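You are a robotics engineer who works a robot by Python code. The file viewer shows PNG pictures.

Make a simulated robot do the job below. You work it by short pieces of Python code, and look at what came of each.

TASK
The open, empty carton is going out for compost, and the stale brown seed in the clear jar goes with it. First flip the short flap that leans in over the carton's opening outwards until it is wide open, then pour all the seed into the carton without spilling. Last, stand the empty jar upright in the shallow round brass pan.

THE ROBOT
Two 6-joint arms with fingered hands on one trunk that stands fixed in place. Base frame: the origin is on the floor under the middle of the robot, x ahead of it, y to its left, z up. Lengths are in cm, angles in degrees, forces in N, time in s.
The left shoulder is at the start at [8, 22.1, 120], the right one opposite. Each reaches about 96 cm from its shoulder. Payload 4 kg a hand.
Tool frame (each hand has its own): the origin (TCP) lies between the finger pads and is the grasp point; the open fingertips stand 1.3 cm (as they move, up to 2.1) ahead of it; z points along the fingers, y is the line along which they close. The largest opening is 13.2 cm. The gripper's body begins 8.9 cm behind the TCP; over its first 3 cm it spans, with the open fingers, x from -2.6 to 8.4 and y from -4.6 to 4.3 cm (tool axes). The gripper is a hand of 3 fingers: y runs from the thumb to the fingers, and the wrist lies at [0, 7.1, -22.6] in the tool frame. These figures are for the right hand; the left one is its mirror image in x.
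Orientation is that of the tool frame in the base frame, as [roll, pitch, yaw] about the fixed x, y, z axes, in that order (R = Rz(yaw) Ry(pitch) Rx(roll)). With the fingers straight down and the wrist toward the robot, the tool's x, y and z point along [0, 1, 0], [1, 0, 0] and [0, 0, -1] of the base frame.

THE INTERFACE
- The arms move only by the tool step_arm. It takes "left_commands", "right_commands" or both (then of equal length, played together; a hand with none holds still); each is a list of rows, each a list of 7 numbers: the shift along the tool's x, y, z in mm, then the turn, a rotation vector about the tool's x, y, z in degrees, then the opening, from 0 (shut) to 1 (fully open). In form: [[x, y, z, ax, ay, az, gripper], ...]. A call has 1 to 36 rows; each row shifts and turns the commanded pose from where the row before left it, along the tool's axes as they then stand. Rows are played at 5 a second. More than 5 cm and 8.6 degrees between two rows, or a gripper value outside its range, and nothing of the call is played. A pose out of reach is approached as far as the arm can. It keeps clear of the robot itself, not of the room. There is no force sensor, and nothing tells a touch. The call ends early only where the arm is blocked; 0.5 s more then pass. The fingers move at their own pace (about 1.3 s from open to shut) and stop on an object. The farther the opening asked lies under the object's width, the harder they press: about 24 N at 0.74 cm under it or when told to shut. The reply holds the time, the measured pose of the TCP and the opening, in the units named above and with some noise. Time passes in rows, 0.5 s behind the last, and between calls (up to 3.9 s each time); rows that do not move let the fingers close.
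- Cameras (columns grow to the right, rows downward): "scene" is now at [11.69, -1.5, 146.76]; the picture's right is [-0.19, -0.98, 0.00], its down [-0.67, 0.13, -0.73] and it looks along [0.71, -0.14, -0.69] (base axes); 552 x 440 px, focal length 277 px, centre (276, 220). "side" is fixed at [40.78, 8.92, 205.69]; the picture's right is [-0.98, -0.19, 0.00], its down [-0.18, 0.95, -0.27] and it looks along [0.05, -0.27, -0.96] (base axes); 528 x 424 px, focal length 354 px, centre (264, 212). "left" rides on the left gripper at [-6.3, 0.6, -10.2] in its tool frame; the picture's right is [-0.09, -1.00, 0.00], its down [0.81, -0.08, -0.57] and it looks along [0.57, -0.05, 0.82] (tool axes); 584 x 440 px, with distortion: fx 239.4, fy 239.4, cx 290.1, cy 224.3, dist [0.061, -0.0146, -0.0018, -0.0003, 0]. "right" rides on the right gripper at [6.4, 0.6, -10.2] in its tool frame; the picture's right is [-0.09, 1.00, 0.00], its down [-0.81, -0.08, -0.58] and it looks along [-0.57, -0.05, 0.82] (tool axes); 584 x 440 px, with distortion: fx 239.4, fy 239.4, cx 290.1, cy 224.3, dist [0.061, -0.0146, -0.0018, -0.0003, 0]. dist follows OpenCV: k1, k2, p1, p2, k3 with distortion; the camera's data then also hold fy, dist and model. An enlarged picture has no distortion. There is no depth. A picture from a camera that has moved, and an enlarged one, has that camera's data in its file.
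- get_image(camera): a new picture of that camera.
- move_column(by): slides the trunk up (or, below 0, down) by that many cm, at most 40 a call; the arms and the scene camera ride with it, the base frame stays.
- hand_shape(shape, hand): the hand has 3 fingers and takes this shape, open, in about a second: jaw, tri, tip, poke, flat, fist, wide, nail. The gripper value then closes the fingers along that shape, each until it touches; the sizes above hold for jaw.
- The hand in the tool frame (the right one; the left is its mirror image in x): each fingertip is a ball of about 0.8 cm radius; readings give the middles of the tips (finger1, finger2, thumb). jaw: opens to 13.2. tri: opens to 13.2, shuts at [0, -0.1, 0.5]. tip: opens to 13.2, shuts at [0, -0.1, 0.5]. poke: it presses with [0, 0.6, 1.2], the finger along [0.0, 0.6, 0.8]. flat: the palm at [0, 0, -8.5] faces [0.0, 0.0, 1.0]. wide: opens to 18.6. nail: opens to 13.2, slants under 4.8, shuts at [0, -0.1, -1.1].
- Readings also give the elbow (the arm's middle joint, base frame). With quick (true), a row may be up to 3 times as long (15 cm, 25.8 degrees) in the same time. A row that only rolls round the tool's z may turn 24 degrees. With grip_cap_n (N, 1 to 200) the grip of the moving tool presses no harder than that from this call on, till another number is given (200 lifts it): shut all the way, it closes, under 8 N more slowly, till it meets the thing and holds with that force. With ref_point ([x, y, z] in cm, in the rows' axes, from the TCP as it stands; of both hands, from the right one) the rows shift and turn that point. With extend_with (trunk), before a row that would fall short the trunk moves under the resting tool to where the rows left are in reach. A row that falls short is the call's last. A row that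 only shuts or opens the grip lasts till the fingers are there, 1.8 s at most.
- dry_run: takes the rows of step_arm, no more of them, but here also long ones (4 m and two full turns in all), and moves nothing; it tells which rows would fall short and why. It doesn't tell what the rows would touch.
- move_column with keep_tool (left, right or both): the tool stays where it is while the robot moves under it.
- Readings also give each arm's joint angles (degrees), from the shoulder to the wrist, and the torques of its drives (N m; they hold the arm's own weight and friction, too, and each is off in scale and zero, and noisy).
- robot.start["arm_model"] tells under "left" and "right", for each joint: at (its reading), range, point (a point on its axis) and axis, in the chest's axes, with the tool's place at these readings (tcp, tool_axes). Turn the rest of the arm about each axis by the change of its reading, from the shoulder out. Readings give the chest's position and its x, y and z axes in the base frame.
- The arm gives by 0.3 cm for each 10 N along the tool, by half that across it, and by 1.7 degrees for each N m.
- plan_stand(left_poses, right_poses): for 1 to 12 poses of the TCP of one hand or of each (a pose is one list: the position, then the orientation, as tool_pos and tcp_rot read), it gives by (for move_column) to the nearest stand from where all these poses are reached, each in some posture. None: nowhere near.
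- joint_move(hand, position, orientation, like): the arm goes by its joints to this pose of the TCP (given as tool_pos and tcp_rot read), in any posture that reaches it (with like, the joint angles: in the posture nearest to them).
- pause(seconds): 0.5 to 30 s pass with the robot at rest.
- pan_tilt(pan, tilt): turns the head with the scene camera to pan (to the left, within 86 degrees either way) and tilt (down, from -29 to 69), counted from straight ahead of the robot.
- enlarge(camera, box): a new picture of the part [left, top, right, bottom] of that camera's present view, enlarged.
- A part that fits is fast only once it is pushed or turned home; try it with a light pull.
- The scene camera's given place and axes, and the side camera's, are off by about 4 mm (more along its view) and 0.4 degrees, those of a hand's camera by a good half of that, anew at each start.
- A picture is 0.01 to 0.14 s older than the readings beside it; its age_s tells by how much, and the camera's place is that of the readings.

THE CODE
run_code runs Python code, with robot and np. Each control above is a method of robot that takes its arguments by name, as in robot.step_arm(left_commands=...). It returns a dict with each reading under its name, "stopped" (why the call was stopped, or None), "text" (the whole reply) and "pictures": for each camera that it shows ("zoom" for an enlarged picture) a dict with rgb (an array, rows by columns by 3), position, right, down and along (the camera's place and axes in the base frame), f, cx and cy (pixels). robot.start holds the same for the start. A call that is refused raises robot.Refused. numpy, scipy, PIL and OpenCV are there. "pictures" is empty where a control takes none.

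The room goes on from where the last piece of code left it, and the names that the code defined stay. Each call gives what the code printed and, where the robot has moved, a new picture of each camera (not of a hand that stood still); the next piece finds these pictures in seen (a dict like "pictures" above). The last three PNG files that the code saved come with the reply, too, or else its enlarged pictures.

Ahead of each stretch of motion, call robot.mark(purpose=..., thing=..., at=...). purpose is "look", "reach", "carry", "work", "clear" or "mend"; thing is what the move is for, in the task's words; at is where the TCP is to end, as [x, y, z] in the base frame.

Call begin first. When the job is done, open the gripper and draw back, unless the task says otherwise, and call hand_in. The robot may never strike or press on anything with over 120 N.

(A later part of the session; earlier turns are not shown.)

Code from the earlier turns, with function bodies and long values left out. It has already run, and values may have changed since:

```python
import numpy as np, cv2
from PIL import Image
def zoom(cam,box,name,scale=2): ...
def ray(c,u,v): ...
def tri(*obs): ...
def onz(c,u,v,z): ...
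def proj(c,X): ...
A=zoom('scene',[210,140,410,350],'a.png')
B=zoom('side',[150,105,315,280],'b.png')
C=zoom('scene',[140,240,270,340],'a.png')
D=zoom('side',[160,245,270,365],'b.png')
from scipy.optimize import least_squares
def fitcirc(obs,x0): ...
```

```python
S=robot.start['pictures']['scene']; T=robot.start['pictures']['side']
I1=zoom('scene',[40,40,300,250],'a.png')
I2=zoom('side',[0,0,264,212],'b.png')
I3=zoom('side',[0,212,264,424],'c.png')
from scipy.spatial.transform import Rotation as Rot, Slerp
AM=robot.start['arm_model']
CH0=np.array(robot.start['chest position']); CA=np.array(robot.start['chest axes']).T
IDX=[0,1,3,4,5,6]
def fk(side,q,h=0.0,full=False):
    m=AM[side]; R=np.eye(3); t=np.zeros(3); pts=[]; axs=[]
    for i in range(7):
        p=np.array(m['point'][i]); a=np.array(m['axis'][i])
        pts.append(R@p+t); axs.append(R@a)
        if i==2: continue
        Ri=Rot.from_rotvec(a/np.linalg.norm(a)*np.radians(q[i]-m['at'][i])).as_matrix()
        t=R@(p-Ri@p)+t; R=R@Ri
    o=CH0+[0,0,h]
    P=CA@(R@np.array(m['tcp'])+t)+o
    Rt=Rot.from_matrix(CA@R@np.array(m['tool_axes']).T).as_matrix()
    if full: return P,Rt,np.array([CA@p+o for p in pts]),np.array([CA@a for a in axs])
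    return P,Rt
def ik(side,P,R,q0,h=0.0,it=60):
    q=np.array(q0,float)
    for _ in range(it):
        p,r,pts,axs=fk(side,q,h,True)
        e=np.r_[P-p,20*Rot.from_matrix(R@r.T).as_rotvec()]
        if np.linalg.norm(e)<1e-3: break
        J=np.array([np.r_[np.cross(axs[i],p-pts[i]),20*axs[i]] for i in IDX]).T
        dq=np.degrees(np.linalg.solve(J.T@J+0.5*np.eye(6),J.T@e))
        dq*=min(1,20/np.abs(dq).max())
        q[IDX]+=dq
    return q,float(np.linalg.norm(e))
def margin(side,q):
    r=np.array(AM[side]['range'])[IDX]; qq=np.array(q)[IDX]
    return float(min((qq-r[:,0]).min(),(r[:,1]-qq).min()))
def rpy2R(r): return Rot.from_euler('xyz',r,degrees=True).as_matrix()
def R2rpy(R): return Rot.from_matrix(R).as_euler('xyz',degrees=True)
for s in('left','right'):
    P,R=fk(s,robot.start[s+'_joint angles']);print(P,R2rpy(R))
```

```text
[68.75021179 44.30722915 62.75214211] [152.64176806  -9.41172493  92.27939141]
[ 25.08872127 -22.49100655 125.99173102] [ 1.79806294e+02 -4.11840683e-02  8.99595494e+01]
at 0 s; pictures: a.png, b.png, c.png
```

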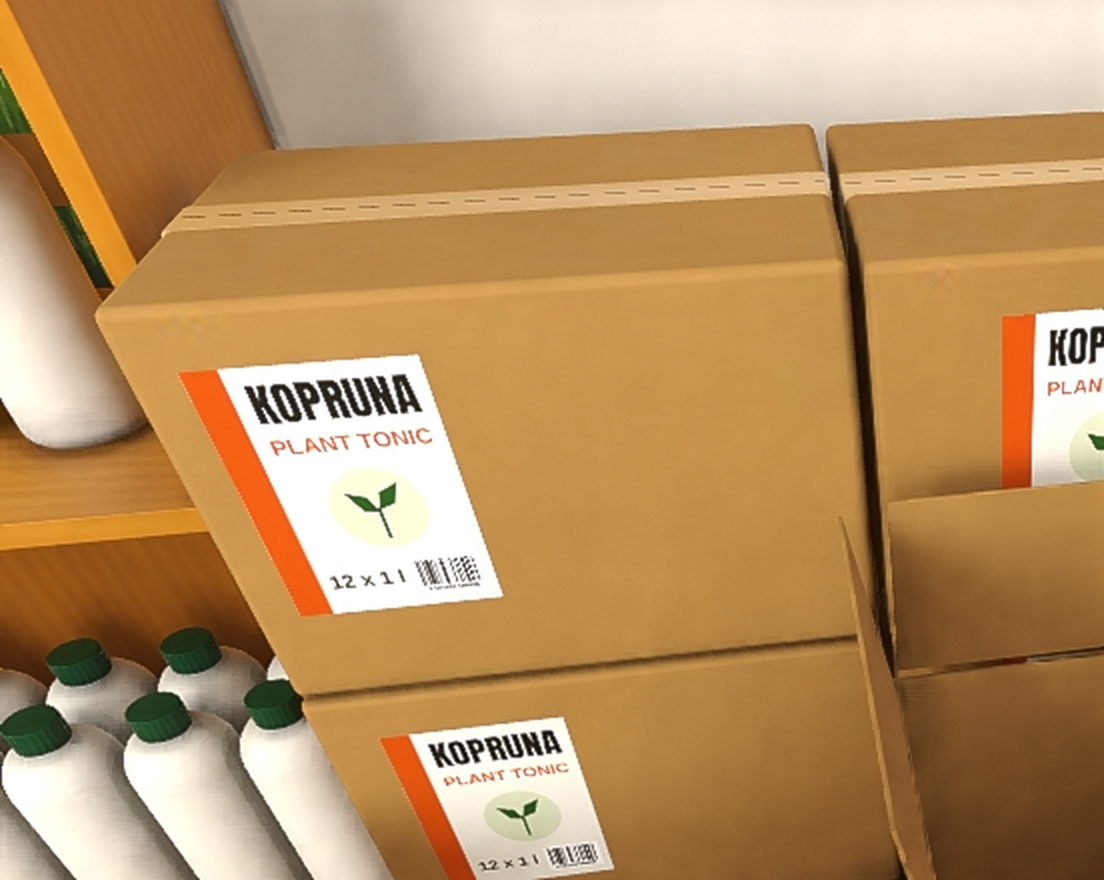

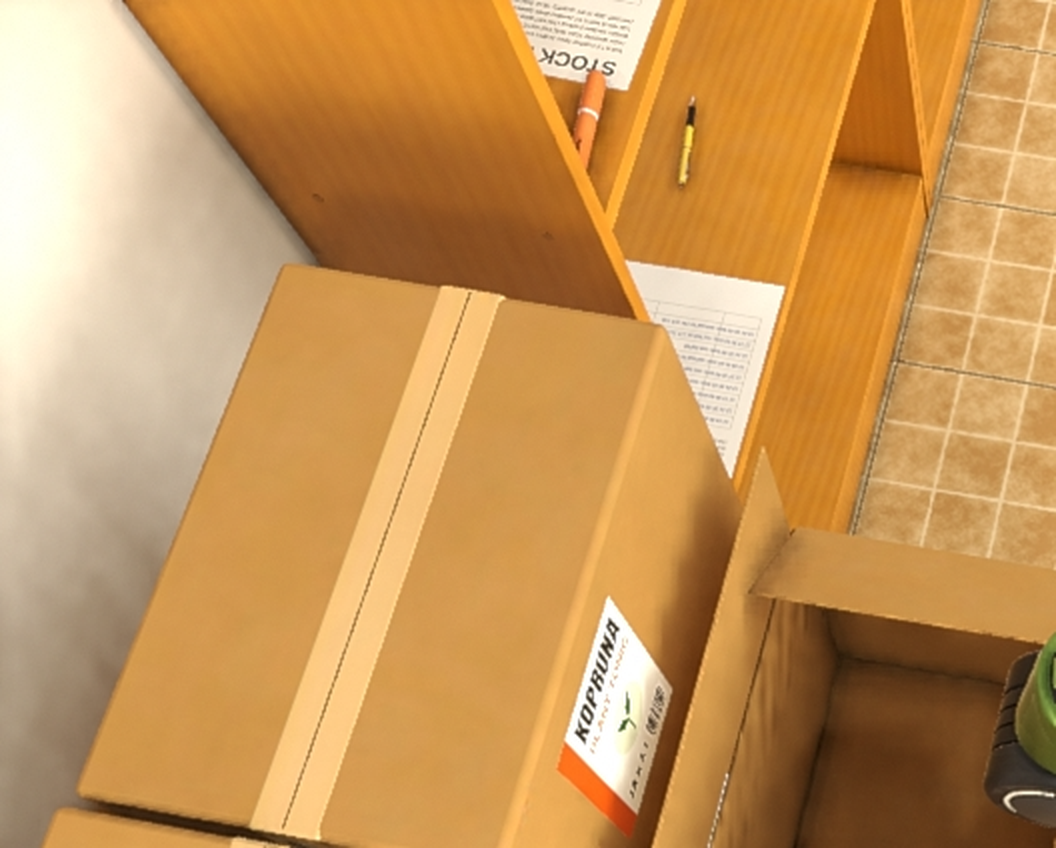

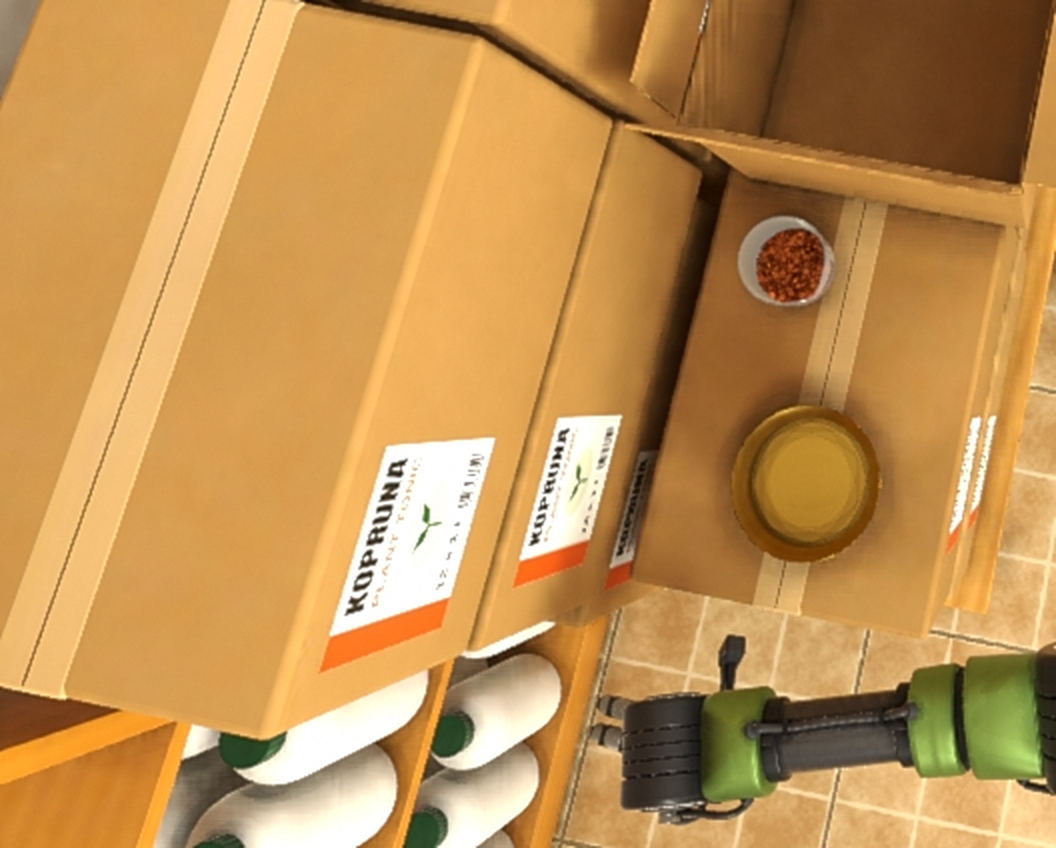

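```python
print(tri((I1,97,318),(I3,265,735)),tri((I1,843,262),(I3,482,36)),tri((I1,303,700),(I3,470,650)))
print('shelf R foot',onz(I2,850,530,0),onz(I2,928,215,0),'shelf L foot',onz(I3,600,640,0),onz(I3,555,845,0))
print('left stack front',onz(I3,925,635,68.8),onz(I3,1005,228,68.8))
HY,HZ,FL=-45.5,95.7,13.5
def boxd(P,lo,hi):
    d=np.maximum(np.array(lo)-P,P-np.array(hi))
    return np.linalg.norm(np.maximum(d,0),axis=1)+np.minimum(d.max(1),0)
def flapd(P,hy,ang,sgn,x0=46.7,x1=73.8):
    e=np.array([sgn*np.cos(np.radians(ang)),np.sin(np.radians(ang))])
    q=P[:,1:]-[hy,HZ]; s=np.clip(q@e,0,FL)
    dx=np.maximum(np.maximum(x0-P[:,0],P[:,0]-x1),0)
    return np.hypot(np.linalg.norm(q-s[:,None]*e,axis=1),dx)-0.15
BOX={'lstack':([47.5,-6,0],[76,31.5,68.8]),'back':([76,-46,0],[110,33,124.5]),'shelfL':([80,33,0],[120,150,200]),'shelfR':([80,-150,0],[120,-46,200]),
 'rstack':([46.5,-46,0],[76,-6,68.8]),'nearwall':([46.3,-45.7,68],[47,-6.2,96]),'leftwall':([46.3,-6.8,68],[74.2,-6.1,96]),'rightwall':([46.3,-45.8,68],[74.2,-45.1,95.8]),
 'farwall':([73.5,-45.7,68],[74.3,-6.2,109.3]),'nearflap':([32.7,-45.5,95.6],[46.5,-6.4,96.9])}
PAN=np.array([61.3,20.0]);JAR=np.array([67.4,1.5])
def envd(P,r,rflap=None,pan=True):
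    o={k:float((boxd(P,*b)-r).min()) for k,b in BOX.items()}
    o['lflap']=float((flapd(P,-6.4,102.5,-1)-r).min())
    if rflap is not None:o['rflap']=float((flapd(P,HY,rflap,1)-r).min())
    if pan:
        rr=np.linalg.norm(P[:,:2]-PAN,axis=1)
        o['pan']=float((np.hypot(rr-6.4,np.maximum(P[:,2]-73.2,0))-r).min())
    return o
def seg(a,b,r,n): return [list(np.array(a)+(np.array(b)-np.array(a))*t)+[r] for t in np.linspace(0,1,n)]
def handsph(side,op):
    y=op/2+0.8; zt=-8.5+np.sqrt(max(9.7**2-(y-4)**2,0)); s=[]
    for x,sg in((1.2,1),(-1.2,1),(0,-1)):
        s+=seg([x,sg*y,zt],[x,sg*(y*0.6+4*0.4+0.3),zt*0.6-8.5*0.4],0.9,7)+seg([x,sg*(y*0.6+4*0.4+0.3),zt*0.6-8.5*0.4],[x,sg*3.6,-8.5],1.35,6)
    nf=len(s)
    s+=seg([0,-2.2,-11],[0,2.2,-11],3.2,3)+seg([0,0,-13],[0,2.6,-17.2],4.5,3)
    m=1 if side=='right' else -1
    s+=seg([m*6.8,0.6,-10.8],[m*4,0.6,-14],2.2,3)
    return np.array(s),nf
def body(side,q,h,op):
    P,R,pts,axs=fk(side,q,h,True)
    hs,nf=handsph(side,op)
    Hh=np.c_[hs[:,:3]@R.T+P,hs[:,3]]
    a=seg(pts[1],pts[2],6,3)+seg(pts[2],pts[3],5.5,7)+seg(pts[3]-axs[3]*3,pts[3]+axs[3]*3,6,3)+seg(pts[3],pts[4],6,3)+seg(pts[4],pts[5],5,6)+seg(pts[5]-axs[5]*2.5,pts[5]+axs[5]*2.5,5.5,3)
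    return Hh[:nf],np.vstack([Hh[nf:],np.array(a)])
def worst(o): k=min(o,key=o.get); return k,round(o[k],1)
qR0=np.array(robot.start['right_joint angles']); qL0=np.array(robot.start['left_joint angles'])
def arcpt(th,r,x,off=0): 
    t=np.radians(th); return np.array([x,HY+r*np.cos(t)+off*np.sin(t),HZ+r*np.sin(t)-off*np.cos(t)])
for h in (10,15,20):
  for j5 in (-150,-120,-90,90,120,150):
    for j6 in (30,60):
      for j7 in (0,):
        # position-only solve with the wrist joints fixed
        f=lambda v: fk('right',[v[0],v[1],0,v[2],j5,j6,j7],h)[0]-arcpt(90,10,57,2)
        s=least_squares(f,[0,40,70]); v=s.x; q=[v[0],v[1],0,v[2],j5,j6,j7]
        P,R=fk('right',q,h); fi,bo=body('right',q,h,0)
        print(h,np.round(q),'z',R[:,2].round(2),'x',R[:,0].round(2),worst(envd(bo[:,:3],bo[:,3])),round(s.cost,2))
```

```text
(array([ 79.64,  33.85, 121.42]), [0.28, 0.28]) (array([ 79.29,  -5.56, 121.74]), [0.08, 0.08]) (array([79.01, 33.58, 95.4 ]), [0.33, 0.33])
shelf R foot [ 94.11 -93.99   0.  ] [  94.41 -155.31    0.  ] shelf L foot [95.09 51.04  0.  ] [94.17 75.74  0.  ]
left stack front [48.53 31.17 68.8 ] [48.56 -5.57 68.8 ]
10 [  34.   -3.    0.  130. -150.   30.    0.] z [ 0.9  -0.03 -0.44] x [-0.23 -0.89 -0.4 ] ('nearflap', 3.8) 0.0
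10 [  36.    9.    0.  130. -150.   60.    0.] z [ 0.72  0.08 -0.69] x [-0.21 -0.92 -0.33] ('nearflap', 3.2) 0.0
10 [  41.   -2.    0.  123. -120.   30.    0.] z [ 0.94  0.26 -0.23] x [ 0.   -0.67 -0.75] ('nearflap', 2.2) 0.0
10 [  46.   11.    0.  119. -120.   60.    0.] z [ 0.74  0.46 -0.49] x [ 0.02 -0.74 -0.67] ('nearflap', 3.1) 0.0
10 [ 44.  -1.   0. 111. -90.  30.   0.] z [0.89 0.45 0.12] x [ 0.25 -0.24 -0.94] ('nearflap', -2.4) 0.0
10 [ 50.  13.   0. 100. -90.  60.   0.] z [ 0.65  0.76 -0.07] x [ 0.26 -0.3  -0.92] ('nearflap', -0.6) 0.0
10 [  3.  -1.   0. 111.  90.  30.   0.] z [ 0.27 -0.96  0.12] x [-0.35  0.02  0.94] ('nearflap', -4.4) 0.0
10 [ -2.  13.   0. 100.  90.  60.   0.] z [-0.12 -0.99 -0.07] x [-0.4  -0.02  0.92] ('nearflap', -5.1) 0.0
10 [  6.  -2.   0. 123. 120.  30.   0.] z [ 0.45 -0.86 -0.23] x [-0.49 -0.45  0.75] ('nearflap', -1.1) 0.0
10 [  1.  11.   0. 119. 120.  60.   0.] z [ 0.16 -0.86 -0.49] x [-0.56 -0.49  0.67] ('nearflap', -2.9) 0.0
10 [ 14.  -3.   0. 130. 150.  30.   0.] z [ 0.63 -0.64 -0.44] x [-0.5  -0.77  0.4 ] ('nearflap', 1.8) 0.0
10 [ 11.   9.   0. 130. 150.  60.   0.] z [ 0.42 -0.58 -0.69] x [-0.53 -0.78  0.33] ('nearflap', -0.1) 0.0
15 [  34.   -5.    0.  126. -150.   30.    0.] z [ 0.86 -0.01 -0.51] x [-0.26 -0.87 -0.43] ('nearflap', 6.2) 0.0
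15 [  36.    7.    0.  125. -150.   60.    0.] z [ 0.65  0.13 -0.75] x [-0.24 -0.9  -0.37] ('nearflap', 5.1) 0.0
15 [  41.   -4.    0.  119. -120.   30.    0.] z [ 0.92  0.28 -0.28] x [-0.06 -0.62 -0.79] ('nearflap', 3.8) 0.0
15 [  46.    9.    0.  114. -120.   60.    0.] z [ 0.7   0.51 -0.51] x [-0.03 -0.68 -0.73] ('nearflap', 5.0) 0.0
15 [ 44.  -3.   0. 107. -90.  30.   0.] z [0.89 0.44 0.08] x [ 0.18 -0.17 -0.97] ('nearflap', -1.9) 0.0
15 [ 50.  12.   0.  95. -90.  60.   0.] z [ 0.64  0.76 -0.05] x [ 0.18 -0.21 -0.96] ('nearflap', 0.9) 0.0
15 [  3.  -3.   0. 107.  90.  30.   0.] z [ 0.28 -0.96  0.08] x [-0.25  0.01  0.97] ('nearflap', -2.7) 0.0
15 [-2. 12.  0. 95. 90. 60.  0.] z [-0.13 -0.99 -0.05] x [-0.28 -0.01  0.96] ('nearflap', -3.6) 0.0
15 [  6.  -4.   0. 119. 120.  30.   0.] z [ 0.42 -0.86 -0.28] x [-0.41 -0.46  0.79] ('nearflap', 1.5) 0.0
15 [  1.   9.   0. 114. 120.  60.   0.] z [ 0.1  -0.86 -0.51] x [-0.48 -0.49  0.73] ('nearflap', -0.3) 0.0
15 [ 14.  -5.   0. 126. 150.  30.   0.] z [ 0.59 -0.63 -0.51] x [-0.46 -0.78  0.43] ('nearflap', 4.4) 0.0
15 [ 11.   7.   0. 125. 150.  60.   0.] z [ 0.35 -0.57 -0.75] x [-0.5  -0.79  0.37] ('nearflap', 2.4) 0.0
20 [  34.   -5.    0.  122. -150.   30.    0.] z [ 0.81  0.02 -0.58] x [-0.3  -0.84 -0.45] ('nearflap', 8.5) 0.0
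20 [  36.    6.    0.  120. -150.   60.    0.] z [ 0.59  0.18 -0.79] x [-0.27 -0.87 -0.4 ] ('nearflap', 7.5) 0.0
20 [  41.   -5.    0.  114. -120.   30.    0.] z [ 0.9   0.3  -0.33] x [-0.12 -0.56 -0.82] ('nearflap', 5.4) 0.0
20 [  46.    8.    0.  108. -120.   60.    0.] z [ 0.65  0.55 -0.52] x [-0.1  -0.62 -0.78] ('nearflap', 7.0) 0.0
20 [ 44.  -4.   0. 102. -90.  30.   0.] z [0.9  0.44 0.05] x [ 0.11 -0.1  -0.99] ('nearflap', -0.9) 0.0
20 [ 50.  11.   0.  88. -90.  60.   0.] z [ 0.64  0.77 -0.03] x [ 0.1  -0.12 -0.99] ('nearflap', 2.7) 0.0
20 [  3.  -4.   0. 102.  90.  30.   0.] z [ 0.29 -0.96  0.05] x [-0.15  0.01  0.99] ('nearflap', -1.3) 0.0
20 [-2. 11.  0. 88. 90. 60.  0.] z [-0.13 -0.99 -0.03] x [-0.15 -0.01  0.99] ('nearflap', -0.5) 0.0
20 [  6.  -5.   0. 114. 120.  30.   0.] z [ 0.39 -0.86 -0.33] x [-0.33 -0.47  0.82] ('nearflap', 4.2) 0.0
20 [  1.   8.   0. 108. 120.  60.   0.] z [ 0.04 -0.85 -0.52] x [-0.39 -0.49  0.78] ('nearflap', 2.8) 0.0
20 [ 14.  -5.   0. 122. 150.  30.   0.] z [ 0.54 -0.61 -0.58] x [-0.42 -0.79  0.45] ('nearflap', 7.1) 0.0
20 [ 11.   6.   0. 120. 150.  60.   0.] z [ 0.26 -0.55 -0.79] x [-0.46 -0.79  0.4 ] ('nearflap', 5.4) 0.0
at 0 s; pictures: none, as the robot has not moved
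```

```python
BOX['back']=([78.3,-46,0],[110,34,122.5]);BOX['shelfL']=([92,33,0],[120,150,200]);BOX['shelfR']=([92,-150,0],[120,-46,200])
def Rside(psi,g,phi=0):
    ps,g=np.radians([psi,g]);z=np.array([np.cos(g)*np.cos(ps),np.cos(g)*np.sin(ps),-np.sin(g)]);y=np.array([-np.sin(ps),np.cos(ps),0])
    return np.c_[np.cross(y,z),y,z]@Rot.from_euler('z',phi,degrees=True).as_matrix()
def allik(side,P,R,h):
    out=[]
    for j5 in(-130,-50,50,130):
        for j6 in(-60,60):
            for j7 in(-100,0,100):
                q,e=ik(side,P,R,[0,30,0,70,j5,j6,j7],h,40)
                q=(q+180)%360-180
                if e<0.05 and margin(side,q)>0 and not any(np.abs(q-o).max()<2 for o in out): out.append(q)
    return out
for h in(15,20):
  for psi in(-20,-35,-50):
    for g in (22,):
        R=Rside(psi,g)
        for nm,P in(('pick',np.r_[JAR,74.3]),('place',np.r_[PAN,74.8]),('high',np.array([62,0,118]))):
            for q in allik('left',P,R,h):
                fi,bo=body('left',q,h,10.5 if nm=='pick' else 8.5)
                print(h,psi,g,nm,q.round(),worst(envd(bo[:,:3],bo[:,3])),worst(envd(fi[:,:3],fi[:,3])))
```

```text
15 -20 22 pick [ -9.  14.   0.  54.  87. -50.  -1.] ('pan', 4.2) ('leftwall', 0.7)
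15 -20 22 place [ 18.   5.   0.  67.  77. -76.  -1.] ('pan', 3.7) ('pan', 0.3)
15 -20 22 high [ -13.   18.    0.  128. -133.   83. -101.] ('lflap', 10.8) ('lflap', 7.8)
15 -20 22 high [-13.  18.   0. 128.  47. -83.  79.] ('lflap', 10.8) ('lflap', 7.8)
15 -35 22 pick [ -3.  22.   0.  41.  82. -68.  -8.] ('pan', 2.0) ('leftwall', 1.2)
15 -35 22 pick [ -3.  22.   0.  41. -98.  68. 172.] ('pan', 2.0) ('leftwall', 1.2)
15 -35 22 place [ 21.  14.   0.  54.  71. -91.  -9.] ('pan', 3.7) ('pan', 0.3)
15 -35 22 place [  21.   14.    0.   54. -109.   91.  171.] ('pan', 3.7) ('pan', 0.3)
15 -35 22 high [ -6.  22.   0. 121.  65. -92.  70.] ('lflap', 11.9) ('lflap', 7.7)
15 -35 22 high [  -6.   22.    0.  121. -115.   92. -110.] ('lflap', 11.9) ('lflap', 7.7)
15 -50 22 place [  22.   29.    0.   31.   63. -101.  -22.] ('pan', 3.7) ('pan', 0.3)
15 -50 22 place [  22.   29.    0.   31. -117.  101.  158.] ('pan', 3.7) ('pan', 0.3)
15 -50 22 high [  -2.   27.    0.  111.   79. -103.   62.] ('lflap', 13.2) ('lflap', 7.7)
15 -50 22 high [  -2.   27.    0.  111. -101.  103. -118.] ('lflap', 13.2) ('lflap', 7.7)
20 -20 22 pick [ -9.  23.   0.  28. 100. -51. -22.] ('pan', 5.0) ('leftwall', 0.7)
20 -20 22 pick [ -9.  23.   0.  28. -80.  51. 158.] ('pan', 5.0) ('leftwall', 0.7)
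20 -20 22 place [ 18.  10.   0.  50.  80. -73. -13.] ('pan', 3.7) ('pan', 0.3)
20 -20 22 place [  18.   10.    0.   50. -100.   73.  167.] ('pan', 3.7) ('pan', 0.3)
20 -20 22 high [ -13.   12.    0.  125. -132.   77. -108.] ('lflap', 10.8) ('lflap', 7.8)
20 -20 22 high [-13.  12.   0. 125.  48. -77.  72.] ('lflap', 10.8) ('lflap', 7.8)
20 -35 22 place [ 21.  23.   0.  30.  72. -86. -23.] ('pan', 3.7) ('pan', 0.3)
20 -35 22 place [  21.   23.    0.   30. -108.   87.  157.] ('pan', 3.7) ('pan', 0.3)
20 -35 22 high [ -6.  16.   0. 118.  65. -89.  62.] ('lflap', 11.9) ('lflap', 7.7)
20 -35 22 high [  -6.   16.    0.  118. -115.   89. -118.] ('lflap', 11.9) ('lflap', 7.7)
20 -50 22 high [  -2.   22.    0.  109.   77. -101.   55.] ('lflap', 13.2) ('lflap', 7.7)
20 -50 22 high [  -2.   22.    0.  109. -103.  101. -125.] ('lflap', 13.2) ('lflap', 7.7)
at 0 s; pictures: none, as the robot has not moved
```

```python
H0=15.0
def flap_angle(fi,bo,th0):
    P=np.vstack([fi,bo]); th=th0
    while th<250 and (flapd(P[:,:3],HY,th,1)-P[:,3]).min()<0: th+=0.5
    return th
def track(side,poses,q0,h,op,rflap=None,pr=True,pan=True):
    q=np.array(q0,float);qs=[]
    for i,(P,R) in enumerate(poses):
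        qn,e=ik(side,P,R,q,h); o=op[i] if hasattr(op,'__len__') else op
        fi,bo=body(side,qn,h,o)
        if pr: print(i,P.round(1),qn[IDX].round(),'dq',round(np.abs(qn-q).max()),'e',round(e,2),'m',round(margin(side,qn)),worst(envd(bo[:,:3],bo[:,3],rflap,pan)),worst(envd(fi[:,:3],fi[:,3],rflap,pan)))
        q=qn;qs.append(q)
    return qs
for qn in ([14,-5,0,126,150,30,0],[14,0,0,126,150,45,0],[14,0,0,126,145,45,20],[14,0,0,126,145,45,-20],[14,0,0,126,135,45,-20]):
    R=fk('right',qn,H0)[1];print(qn,R.round(2).T.tolist())
    track('right',[(arcpt(t,10.3,58,2.2),R) for t in (30,60,90,120,150,178)],qn,H0,0)
```

```text
[14, -5, 0, 126, 150, 30, 0] [[-0.46, -0.78, 0.43], [-0.68, -0.01, -0.74], [0.58, -0.63, -0.52]]
0 [ 58.  -35.5  98.9] [ -1.  -8. 118. 115.  33.  33.] dq 35 e 0.0 m 29 ('nearflap', 0.5) ('nearflap', 4.3)
1 [ 58.  -38.4 103.5] [  4.  -5. 123. 131.  33.  16.] dq 17 e 0.0 m 24 ('nearflap', 3.1) ('nearflap', 7.8)
2 [ 58.  -43.3 106. ] [ 12.  -3. 125. 149.  32.   1.] dq 17 e 0.0 m 15 ('nearflap', 4.1) ('rightwall', 8.2)
3 [ 58.  -48.7 105.7] [ 21.  -0. 122. 165.  28. -13.] dq 16 e 0.0 m -1 ('nearflap', 3.7) ('rightwall', 7.9)
4 [ 58.  -53.3 102.8] [ 28.   1. 116. 179.  22. -24.] dq 14 e 0.0 m -15 ('nearflap', 2.1) ('rightwall', 6.4)
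5 [ 58.  -55.7  98.3] [ 31.   0. 108. 191.  15. -36.] dq 12 e 0.0 m -27 ('nearflap', -0.1) ('rightwall', 3.9)
[14, 0, 0, 126, 150, 45, 0] [[-0.49, -0.77, 0.4], [-0.75, 0.14, -0.65], [0.44, -0.62, -0.65]]
0 [ 58.  -35.5  98.9] [ -3.  -2. 118. 125.  47.  24.] dq 25 e 0.0 m 29 ('nearflap', 1.4) ('nearflap', 5.9)
1 [ 58.  -38.4 103.5] [  2.   1. 123. 135.  49.  12.] dq 12 e 0.0 m 24 ('nearflap', 3.2) ('rightwall', 8.2)
2 [ 58.  -43.3 106. ] [ 10.   4. 125. 146.  49.   2.] dq 11 e 0.0 m 18 ('nearflap', 3.2) ('rightwall', 8.2)
3 [ 58.  -48.7 105.7] [ 18.   5. 122. 157.  45.  -5.] dq 10 e 0.0 m 7 ('nearflap', 2.8) ('rightwall', 7.9)
4 [ 58.  -53.3 102.8] [ 25.   5. 116. 164.  38. -10.] dq 7 e 0.0 m 0 ('nearflap', 2.4) ('rightwall', 6.8)
5 [ 58.  -55.7  98.3] [ 28.   4. 110. 166.  29. -11.] dq 8 e 0.0 m -2 ('nearflap', 0.8) ('rightwall', 4.7)
[14, 0, 0, 126, 145, 45, 20] [[-0.6, -0.79, 0.13], [-0.6, 0.34, -0.72], [0.52, -0.52, -0.68]]
0 [ 58.  -35.5  98.9] [ -1.  -3. 120. 122.  48.  42.] dq 23 e 0.0 m 27 ('nearflap', 1.8) ('nearflap', 5.4)
1 [ 58.  -38.4 103.5] [  4.  -0. 125. 132.  49.  30.] dq 12 e 0.0 m 22 ('nearflap', 3.7) ('rightwall', 8.0)
2 [ 58.  -43.3 106. ] [ 12.   3. 126. 144.  48.  20.] dq 12 e 0.0 m 20 ('nearflap', 3.7) ('rightwall', 8.5)
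3 [ 58.  -48.7 105.7] [ 20.   5. 123. 154.  44.  12.] dq 10 e 0.0 m 10 ('nearflap', 3.3) ('rightwall', 8.1)
4 [ 58.  -53.3 102.8] [ 27.   5. 117. 161.  37.   8.] dq 7 e 0.0 m 3 ('nearflap', 2.8) ('rightwall', 6.9)
5 [ 58.  -55.7  98.3] [ 30.   4. 110. 163.  28.   8.] dq 8 e 0.0 m 1 ('nearflap', 1.0) ('rightwall', 5.0)
[14, 0, 0, 126, 145, 45, -20] [[-0.38, -0.55, 0.74], [-0.88, -0.03, -0.48], [0.29, -0.83, -0.47]]
0 [ 58.  -35.5  98.9] [ -8.   1. 110. 113.  51.  12.] dq 32 e 0.0 m 37 ('nearflap', -0.7) ('nearflap', 5.8)
1 [ 58.  -38.4 103.5] [ -3.   3. 116. 122.  51.   1.] dq 11 e 0.0 m 31 ('nearflap', 1.2) ('rightwall', 8.2)
2 [ 58.  -43.3 106. ] [  4.   4. 119. 132.  48.  -9.] dq 10 e 0.0 m 28 ('nearflap', 1.9) ('rightwall', 7.9)
3 [ 58.  -48.7 105.7] [ 12.   5. 117. 141.  43. -15.] dq 9 e 0.0 m 23 ('nearflap', 1.6) ('rightwall', 7.9)
4 [ 58.  -53.3 102.8] [ 19.   5. 112. 146.  35. -17.] dq 8 e 0.0 m 18 ('nearflap', 0.7) ('rightwall', 6.3)
5 [ 58.  -55.7  98.3] [ 22.   4. 105. 143.  27. -13.] dq 8 e 0.0 m 21 ('nearflap', -1.0) ('rightwall', 3.1)
[14, 0, 0, 126, 135, 45, -20] [[-0.41, -0.41, 0.82], [-0.89, -0.01, -0.45], [0.19, -0.91, -0.36]]
0 [ 58.  -35.5  98.9] [-10.   4. 103. 101.  56.  15.] dq 35 e 0.0 m 44 ('nearflap', -2.0) ('nearwall', 6.1)
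1 [ 58.  -38.4 103.5] [ -6.   5. 109. 108.  54.   5.] dq 10 e 0.0 m 38 ('nearflap', -0.5) ('rightwall', 8.1)
2 [ 58.  -43.3 106. ] [  1.   6. 113. 116.  50.  -3.] dq 8 e 0.0 m 34 ('nearflap', 0.5) ('rightwall', 7.9)
3 [ 58.  -48.7 105.7] [  9.   6. 112. 123.  43.  -7.] dq 8 e 0.0 m 35 ('nearflap', 0.3) ('rightwall', 7.6)
4 [ 58.  -53.3 102.8] [ 15.   6. 106. 124.  36.  -5.] dq 8 e 0.0 m 40 ('nearflap', -0.9) ('rightwall', 5.6)
5 [ 58.  -55.7  98.3] [ 18.   6.  99. 117.  29.   4.] dq 9 e 0.0 m 47 ('nearflap', -2.3) ('rightwall', 2.0)
at 0 s; pictures: none, as the robot has not moved
```

```python
def posik(side,P,w,h,v0=(10,0,120)):
    q=np.array([v0[0],v0[1],0,v0[2],*w],float)
    for _ in range(15):
        p,r,pts,axs=fk(side,q,h,True); e=P-p
        if np.linalg.norm(e)<1e-3:break
        J=np.array([np.cross(axs[i],p-pts[i]) for i in(0,1,3)]).T
        dq=np.degrees(np.linalg.solve(J,e)); q[[0,1,3]]+=dq*min(1,25/np.abs(dq).max())
    return q
res=[]
for h in(17,25):
  for j5 in(125,140,152):
    for j6 in(40,55,70):
        for j7 in(0,30,60):
            out=[];ok=True
            for t in(30,90,178):
                q=posik('right',arcpt(t,10.3,59,2.2),(j5,j6,j7),h)
                fi,bo=body('right',q,h,0);R=fk('right',q,h)[1]
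                out.append((worst(envd(bo[:,:3],bo[:,3]))[1],round(margin('right',q)),R[:,2].round(2).tolist()))
            res.append((h,min(o[0] for o in out),j5,j6,j7,out))
for h in(17,25):
    for r in sorted([r for r in res if r[0]==h],key=lambda r:-r[1])[:10]:print(r)
```

```text
(17, 2.5, 152, 40, 60, [(3.0, 12, [0.75, -0.03, -0.66]), (6.2, 12, [0.81, -0.16, -0.56]), (2.5, 12, [0.68, -0.26, -0.69])])
(17, 2.3, 152, 70, 30, [(2.3, 12, [0.32, -0.19, -0.93]), (3.7, 12, [0.42, -0.27, -0.87]), (2.8, 12, [0.16, -0.24, -0.96])])
(17, 2.0, 152, 70, 60, [(3.5, 12, [0.54, -0.0, -0.84]), (4.0, 12, [0.64, -0.11, -0.76]), (2.0, 12, [0.46, -0.15, -0.88])])
(17, 1.9, 140, 40, 60, [(4.1, 24, [0.71, -0.16, -0.68]), (5.8, 23, [0.76, -0.29, -0.58]), (1.9, 24, [0.6, -0.38, -0.7])])
(17, 1.9, 152, 40, 30, [(4.2, 12, [0.61, -0.24, -0.75]), (5.7, 12, [0.66, -0.36, -0.66]), (1.9, 12, [0.47, -0.42, -0.78])])
(17, 1.9, 152, 55, 60, [(4.2, 12, [0.65, -0.02, -0.76]), (5.2, 12, [0.73, -0.15, -0.66]), (1.9, 12, [0.58, -0.22, -0.78])])
(17, 1.7, 140, 70, 60, [(3.0, 24, [0.5, -0.16, -0.85]), (3.5, 24, [0.58, -0.26, -0.77]), (1.7, 24, [0.36, -0.29, -0.89])])
(17, 1.6, 140, 70, 30, [(1.6, 24, [0.27, -0.35, -0.9]), (3.2, 24, [0.34, -0.41, -0.85]), (2.4, 24, [0.04, -0.39, -0.92])])
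(17, 1.5, 152, 70, 0, [(1.5, 12, [0.16, -0.45, -0.88]), (3.5, 12, [0.22, -0.49, -0.84]), (2.7, 12, [-0.09, -0.44, -0.89])])
(17, 1.2, 125, 70, 60, [(2.1, 32, [0.43, -0.36, -0.83]), (2.5, 28, [0.49, -0.44, -0.75]), (1.2, 39, [0.21, -0.47, -0.86])])
(25, 7.6, 152, 70, 60, [(7.6, 12, [0.39, 0.03, -0.92]), (9.2, 12, [0.51, -0.07, -0.86]), (8.4, 12, [0.31, -0.06, -0.95])])
(25, 7.3, 152, 70, 30, [(7.3, 12, [0.14, -0.16, -0.98]), (9.3, 12, [0.26, -0.22, -0.94]), (9.8, 12, [-0.03, -0.15, -0.99])])
(25, 7.2, 140, 70, 60, [(7.2, 24, [0.34, -0.14, -0.93]), (8.8, 24, [0.44, -0.22, -0.87]), (8.2, 24, [0.19, -0.21, -0.96])])
(25, 7.1, 152, 55, 0, [(7.1, 12, [0.2, -0.48, -0.85]), (8.3, 12, [0.25, -0.53, -0.81]), (7.2, 12, [-0.04, -0.49, -0.87])])
(25, 7.1, 152, 55, 30, [(7.8, 12, [0.33, -0.21, -0.92]), (9.0, 12, [0.42, -0.29, -0.86]), (7.1, 12, [0.18, -0.28, -0.94])])
(25, 6.9, 152, 70, 0, [(6.9, 12, [-0.02, -0.44, -0.9]), (9.2, 12, [0.06, -0.46, -0.89]), (7.4, 12, [-0.3, -0.35, -0.89])])
(25, 6.7, 140, 55, 30, [(7.3, 24, [0.28, -0.38, -0.88]), (8.3, 24, [0.35, -0.44, -0.83]), (6.7, 24, [0.07, -0.43, -0.9])])
(25, 6.7, 140, 70, 30, [(6.7, 24, [0.08, -0.34, -0.94]), (8.9, 24, [0.18, -0.38, -0.91]), (9.4, 24, [-0.16, -0.3, -0.94])])
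(25, 6.4, 125, 70, 60, [(6.4, 39, [0.27, -0.36, -0.89]), (8.0, 38, [0.35, -0.42, -0.84]), (7.7, 39, [0.04, -0.4, -0.92])])
(25, 6.4, 140, 55, 0, [(6.4, 24, [0.16, -0.64, -0.75]), (7.6, 24, [0.17, -0.67, -0.72]), (6.7, 24, [-0.14, -0.63, -0.76])])
at 0 s; pictures: none, as the robot has not moved
```

```python
H1=25.0; W=(140,42,10)
q_in=posik('right',arcpt(28,10.3,59,2.2),W,H1); P_in,R_in=fk('right',q_in,H1); print(q_in.round(),P_in.round(1),R_in.T.round(2))
P_pre=P_in+np.array([-5,7.5,8.0]); q_pre,e=ik('right',P_pre,R_in,q_in,H1); print(q_pre.round(),e)
print('joint-linear')
prev=None
for t in np.linspace(0,1,16):
    q=qR0+(q_pre-qR0)*t;P,R,pts,ax=fk('right',q,H1,True);fi,bo=body('right',q,H1,13*(1-t))
    print(round(t,2),P.round(1),'z',R[:,2].round(2),'wrist',pts[5].round(),worst(envd(bo[:,:3],bo[:,3],40)),None if prev is None else (round(np.linalg.norm(P-prev[0]),1),round(np.degrees(Rot.from_matrix(prev[1].T@R).magnitude()),1)));prev=(P,R)
print('cartesian')
P0,R0=fk('right',qR0,H1); sl=Slerp([0,1],Rot.from_matrix([R0,R_in]));print(np.degrees(Rot.from_matrix(R0.T@R_in).magnitude()))
_=track('right',[(P0+(P_pre-P0)*t,sl(t).as_matrix()) for t in np.linspace(0,1,21)],qR0,H1,0,40)
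```

```text
[  1.  -1.   0. 107. 140.  42.  10.] [ 59.  -35.4  98.6] [[-0.27 -0.83  0.49]
 [-0.9   0.03 -0.43]
 [ 0.35 -0.55 -0.76]]
[-12.  -4.   0. 124. 135.  61.  10.] 0.00015822924389671805
joint-linear
0.0 [ 25.1 -22.5 151. ] z [ 0.  0. -1.] wrist [ 32. -23. 174.] ('lflap', 30.7) None
0.07 [ 24.7 -25.2 150.1] z [-0.15 -0.09 -0.98] wrist [ 35. -22. 171.] ('lflap', 27.2) (np.float64(2.8), np.float64(13.3))
0.13 [ 24.9 -28.  149.6] z [-0.28 -0.2  -0.94] wrist [ 38. -22. 168.] ('lflap', 23.9) (np.float64(2.9), np.float64(13.3))
0.2 [ 25.8 -30.9 149.3] z [-0.38 -0.32 -0.87] wrist [ 40. -21. 165.] ('lflap', 20.8) (np.float64(3.1), np.float64(13.2))
0.27 [ 27.6 -33.7 148.9] z [-0.44 -0.44 -0.78] wrist [ 42. -21. 162.] ('lflap', 18.1) (np.float64(3.3), np.float64(13.1))
0.33 [ 30.2 -36.2 148.4] z [-0.46 -0.56 -0.69] wrist [ 44. -20. 159.] ('lflap', 15.9) (np.float64(3.6), np.float64(13.0))
0.4 [ 33.5 -38.2 147.3] z [-0.43 -0.67 -0.6 ] wrist [ 45. -19. 155.] ('lflap', 14.6) (np.float64(4.0), np.float64(12.8))
0.47 [ 37.2 -39.7 145.6] z [-0.37 -0.77 -0.52] wrist [ 46. -19. 151.] ('lflap', 14.2) (np.float64(4.4), np.float64(12.6))
0.53 [ 41.2 -40.5 143.1] z [-0.28 -0.84 -0.46] wrist [ 47. -18. 147.] ('nearflap', 13.4) (np.float64(4.8), np.float64(12.4))
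0.6 [ 45.2 -40.6 139.7] z [-0.17 -0.89 -0.43] wrist [ 47. -17. 144.] ('nearflap', 11.4) (np.float64(5.2), np.float64(12.2))
0.67 [ 48.9 -40.  135.5] z [-0.05 -0.9  -0.43] wrist [ 47. -17. 140.] ('nearflap', 10.3) (np.float64(5.6), np.float64(12.0))
0.73 [ 52.  -38.6 130.5] z [ 0.07 -0.89 -0.46] wrist [ 46. -16. 136.] ('nearflap', 10.4) (np.float64(6.0), np.float64(11.7))
0.8 [ 54.2 -36.6 124.9] z [ 0.18 -0.84 -0.51] wrist [ 45. -16. 132.] ('nearflap', 11.0) (np.float64(6.3), np.float64(11.5))
0.87 [ 55.3 -34.1 118.9] z [ 0.27 -0.77 -0.58] wrist [ 44. -15. 128.] ('nearflap', 10.8) (np.float64(6.6), np.float64(11.2))
0.93 [ 55.3 -31.1 112.7] z [ 0.32 -0.67 -0.67] wrist [ 42. -15. 124.] ('nearflap', 10.7) (np.float64(6.9), np.float64(11.0))
1.0 [ 54.  -27.9 106.6] z [ 0.35 -0.55 -0.76] wrist [ 40. -15. 121.] ('lflap', 9.9) (np.float64(7.0), np.float64(10.7))
cartesian
170.9170737561861
0 [ 25.1 -22.5 151. ] [  1.  80. 130.   1. 111.  -1.] dq 0 e 0.0 m 4 ('lflap', 30.7) ('lflap', 48.6)
1 [ 26.5 -22.8 148.8] [ -2.  74. 130.   6. 113.  -1.] dq 5 e 0.0 m 2 ('lflap', 26.6) ('lflap', 46.3)
2 [ 28.  -23.  146.6] [ -5.  69. 131.  11. 116.  -1.] dq 5 e 0.0 m -1 ('lflap', 22.8) ('lflap', 44.0)
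3 [ 29.4 -23.3 144.3] [ -8.  63. 131.  17. 118.  -0.] dq 6 e 0.0 m -3 ('lflap', 19.3) ('lflap', 41.8)
4 [ 30.9 -23.6 142.1] [-10.  58. 131.  23. 120.   1.] dq 6 e 0.0 m -5 ('lflap', 16.5) ('lflap', 39.6)
5 [ 32.3 -23.8 139.9] [-13.  53. 131.  30. 122.   2.] dq 7 e 0.0 m -7 ('lflap', 14.2) ('lflap', 37.5)
6 [ 33.8 -24.1 137.7] [-15.  49. 131.  37. 123.   5.] dq 7 e 0.0 m -8 ('lflap', 12.8) ('rflap', 35.1)
7 [ 35.2 -24.4 135.5] [-17.  44. 131.  45. 124.   8.] dq 8 e 0.0 m -9 ('lflap', 12.2) ('rflap', 32.6)
8 [ 36.7 -24.6 133.2] [-18.  39. 131.  52. 124.  11.] dq 8 e 0.0 m -9 ('lflap', 12.5) ('rflap', 30.1)
9 [ 38.1 -24.9 131. ] [-20.  35. 131.  60. 123.  14.] dq 8 e 0.0 m -8 ('nearflap', 13.4) ('rflap', 27.6)
10 [ 39.5 -25.2 128.8] [-21.  30. 131.  68. 121.  17.] dq 8 e 0.0 m -6 ('nearflap', 11.9) ('rflap', 25.2)
11 [ 41.  -25.5 126.6] [-22.  26. 130.  76. 119.  20.] dq 8 e 0.0 m -4 ('nearflap', 10.8) ('rflap', 22.8)
12 [ 42.4 -25.7 124.4] [-22.  22. 130.  84. 115.  23.] dq 7 e 0.0 m 0 ('nearflap', 10.4) ('rflap', 20.5)
13 [ 43.9 -26.  122.1] [-23.  18. 130.  91. 111.  25.] dq 7 e 0.0 m 4 ('nearflap', 10.6) ('rflap', 18.3)
14 [ 45.3 -26.3 119.9] [-23.  14. 130.  97. 105.  26.] dq 7 e 0.0 m 10 ('nearflap', 11.3) ('rflap', 16.2)
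15 [ 46.8 -26.5 117.7] [-22.  10. 129. 103.  99.  26.] dq 6 e 0.0 m 16 ('nearflap', 12.2) ('rflap', 14.1)
16 [ 48.2 -26.8 115.5] [-21.   6. 129. 109.  92.  25.] dq 7 e 0.0 m 18 ('nearflap', 12.0) ('rflap', 12.0)
17 [ 49.7 -27.1 113.3] [-20.   3. 128. 115.  85.  24.] dq 7 e 0.0 m 19 ('nearflap', 11.7) ('rflap', 10.0)
18 [ 51.1 -27.3 111. ] [-18.  -0. 127. 121.  77.  21.] dq 8 e 0.0 m 20 ('lflap', 11.3) ('rflap', 8.2)
19 [ 52.6 -27.6 108.8] [-15.  -3. 126. 128.  69.  16.] dq 8 e 0.0 m 21 ('lflap', 10.4) ('rflap', 6.5)
20 [ 54.  -27.9 106.6] [-12.  -4. 124. 135.  61.  10.] dq 8 e 0.0 m 23 ('lflap', 9.9) ('rflap', 5.2)
at 0 s; pictures: none, as the robot has not moved
```

```python
def cur(r,side): return np.array(r[side+'_tool_pos']),rpy2R(r[side+'_tcp_rot'])
def mkrows(P0,R0,poses,grip):
    rows=[];P,R=P0,R0
    for i,(Pn,Rn) in enumerate(poses):
        g=grip[i] if hasattr(grip,'__len__') else grip
        rows.append([float(x) for x in np.r_[10*R.T@(Pn-P),np.degrees(Rot.from_matrix(R.T@Rn).as_rotvec()),g]]);P,R=Pn,Rn
    return rows
def resample(dense,dmax=4.3,amax=8.0,n=None,ease=(1,1)):
    s=[0]
    for (a,Ra),(b,Rb) in zip(dense[:-1],dense[1:]):
        s.append(s[-1]+max(np.linalg.norm(b-a)/dmax,np.degrees(Rot.from_matrix(Ra.T@Rb).magnitude())/amax,1e-6))
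    s=np.array(s);L=s[-1]
    pre=[0.35,0.7] if ease[0] else [];post=[0.7,0.35] if ease[1] else []
    m=int(np.ceil(max(L-sum(pre)-sum(post),0))) if n is None else n-len(pre)-len(post)
    w=np.array(pre+[1]*m+post);u=np.minimum(np.cumsum(w)/w.sum()*L,L)
    Ps=np.array([p for p,_ in dense]);sl=Slerp(s,Rot.from_matrix([r for _,r in dense]))
    return [(np.array([np.interp(x,s,Ps[:,k]) for k in range(3)]),sl(x).as_matrix()) for x in u]
def show(r,sides=('left','right')):
    print('t',r['time_s'],'stopped',r['stopped'],'chest',r['chest position'])
    for s in sides: print(s,r[s+'_tool_pos'],r[s+'_tcp_rot'],'open',r[s+'_opening'],'q',r[s+'_joint angles'],'tau',r[s+'_joint torques'])
robot.mark(purpose='reach',thing='short flap that leans in',at=[54.0,-28.0,107.5])
r=robot.move_column(by=25);show(r)
h=r['chest position'][2]-CH0[2]
q0=np.array(r['right_joint angles']);P0,R0=cur(r,'right');Pm,Rm=fk('right',q0,h)
q_pre=posik('right',np.array([54,-28,107.5]),(139,52,10),h)
dense=[]
for t in np.linspace(0,1,101):
    P,R=fk('right',q0+(q_pre-q0)*t,h);dense.append((P+(P0-Pm)*(1-t),R))
poses=resample(dense)
rows=mkrows(P0,R0,poses,np.clip(1-np.arange(1,len(poses)+1)/16,0.0,1))
print(len(rows),poses[-1][0],R2rpy(poses[-1][1]),q_pre)
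d=robot.dry_run(right_commands=rows);print(d['text'])
```

```text
t 3.7 stopped None chest [0.45, 0.18, 144.75]
left [68.99, 44.33, 87.42] [153.1, -9.3, 92.2] open 13.16 q [17.8, 37.6, 0.0, 47.6, -12.4, -95.1, -14.5] tau [-0.93, 18.28, 0.43, 9.16, 0.05, 0.19, -0.17]
right [25.49, -22.5, 150.81] [-179.9, 0.0, 90.0] open 13.19 q [1.1, 80.0, 0.0, 129.5, 0.7, 110.6, -0.6] tau [0.33, 18.66, -0.6, -4.35, 0.03, -0.65, 0.09]
27 [ 53.99989309 -28.00006614 107.50001902] [-144.3199632   -25.40901295 -105.97510991] [ -9.82310088  -8.57780139   0.         127.46735483 139.
  52.          10.        ]
every row is in reach
right fingertips at the last pose, as now bent (base frame): [[47.6, -29.4, 104.0], [48.2, -27.4, 103.0], [60.5, -28.1, 111.4]]
at 4 s; pictures: scene, right, left, side
```

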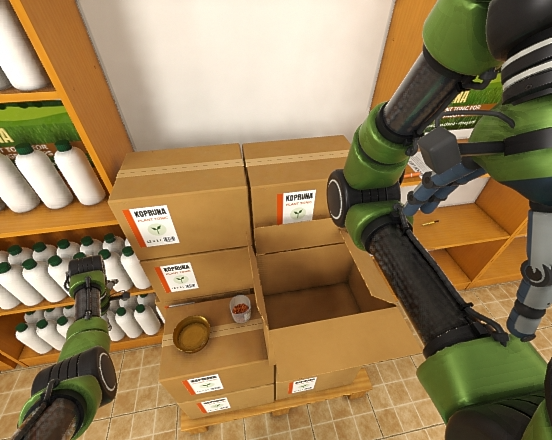

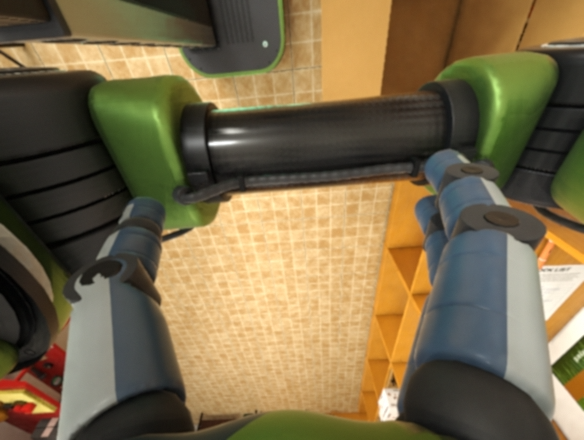

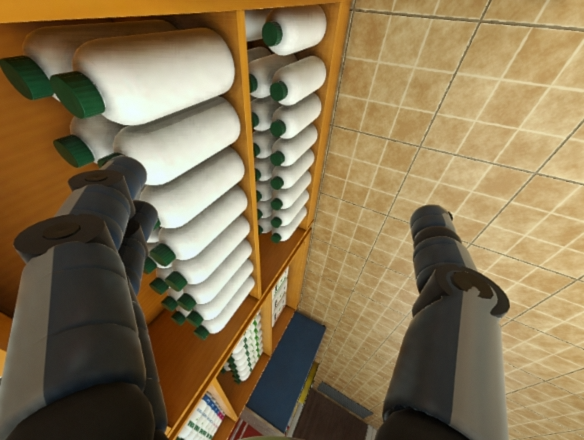

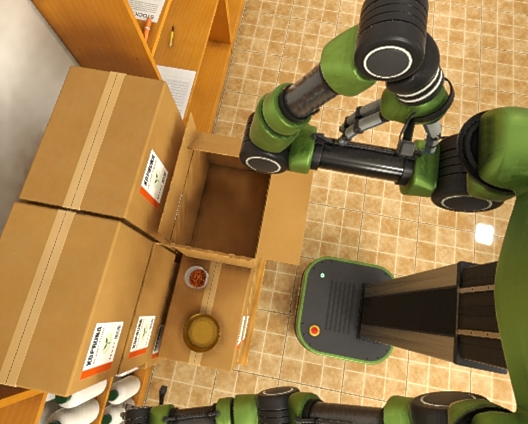

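```python
A2=zoom('scene',[310,220,420,330],'a.png')
C2=zoom('scene',[165,285,265,365],'b.png')
```

```text
at 4 s; pictures: a.png, b.png
```

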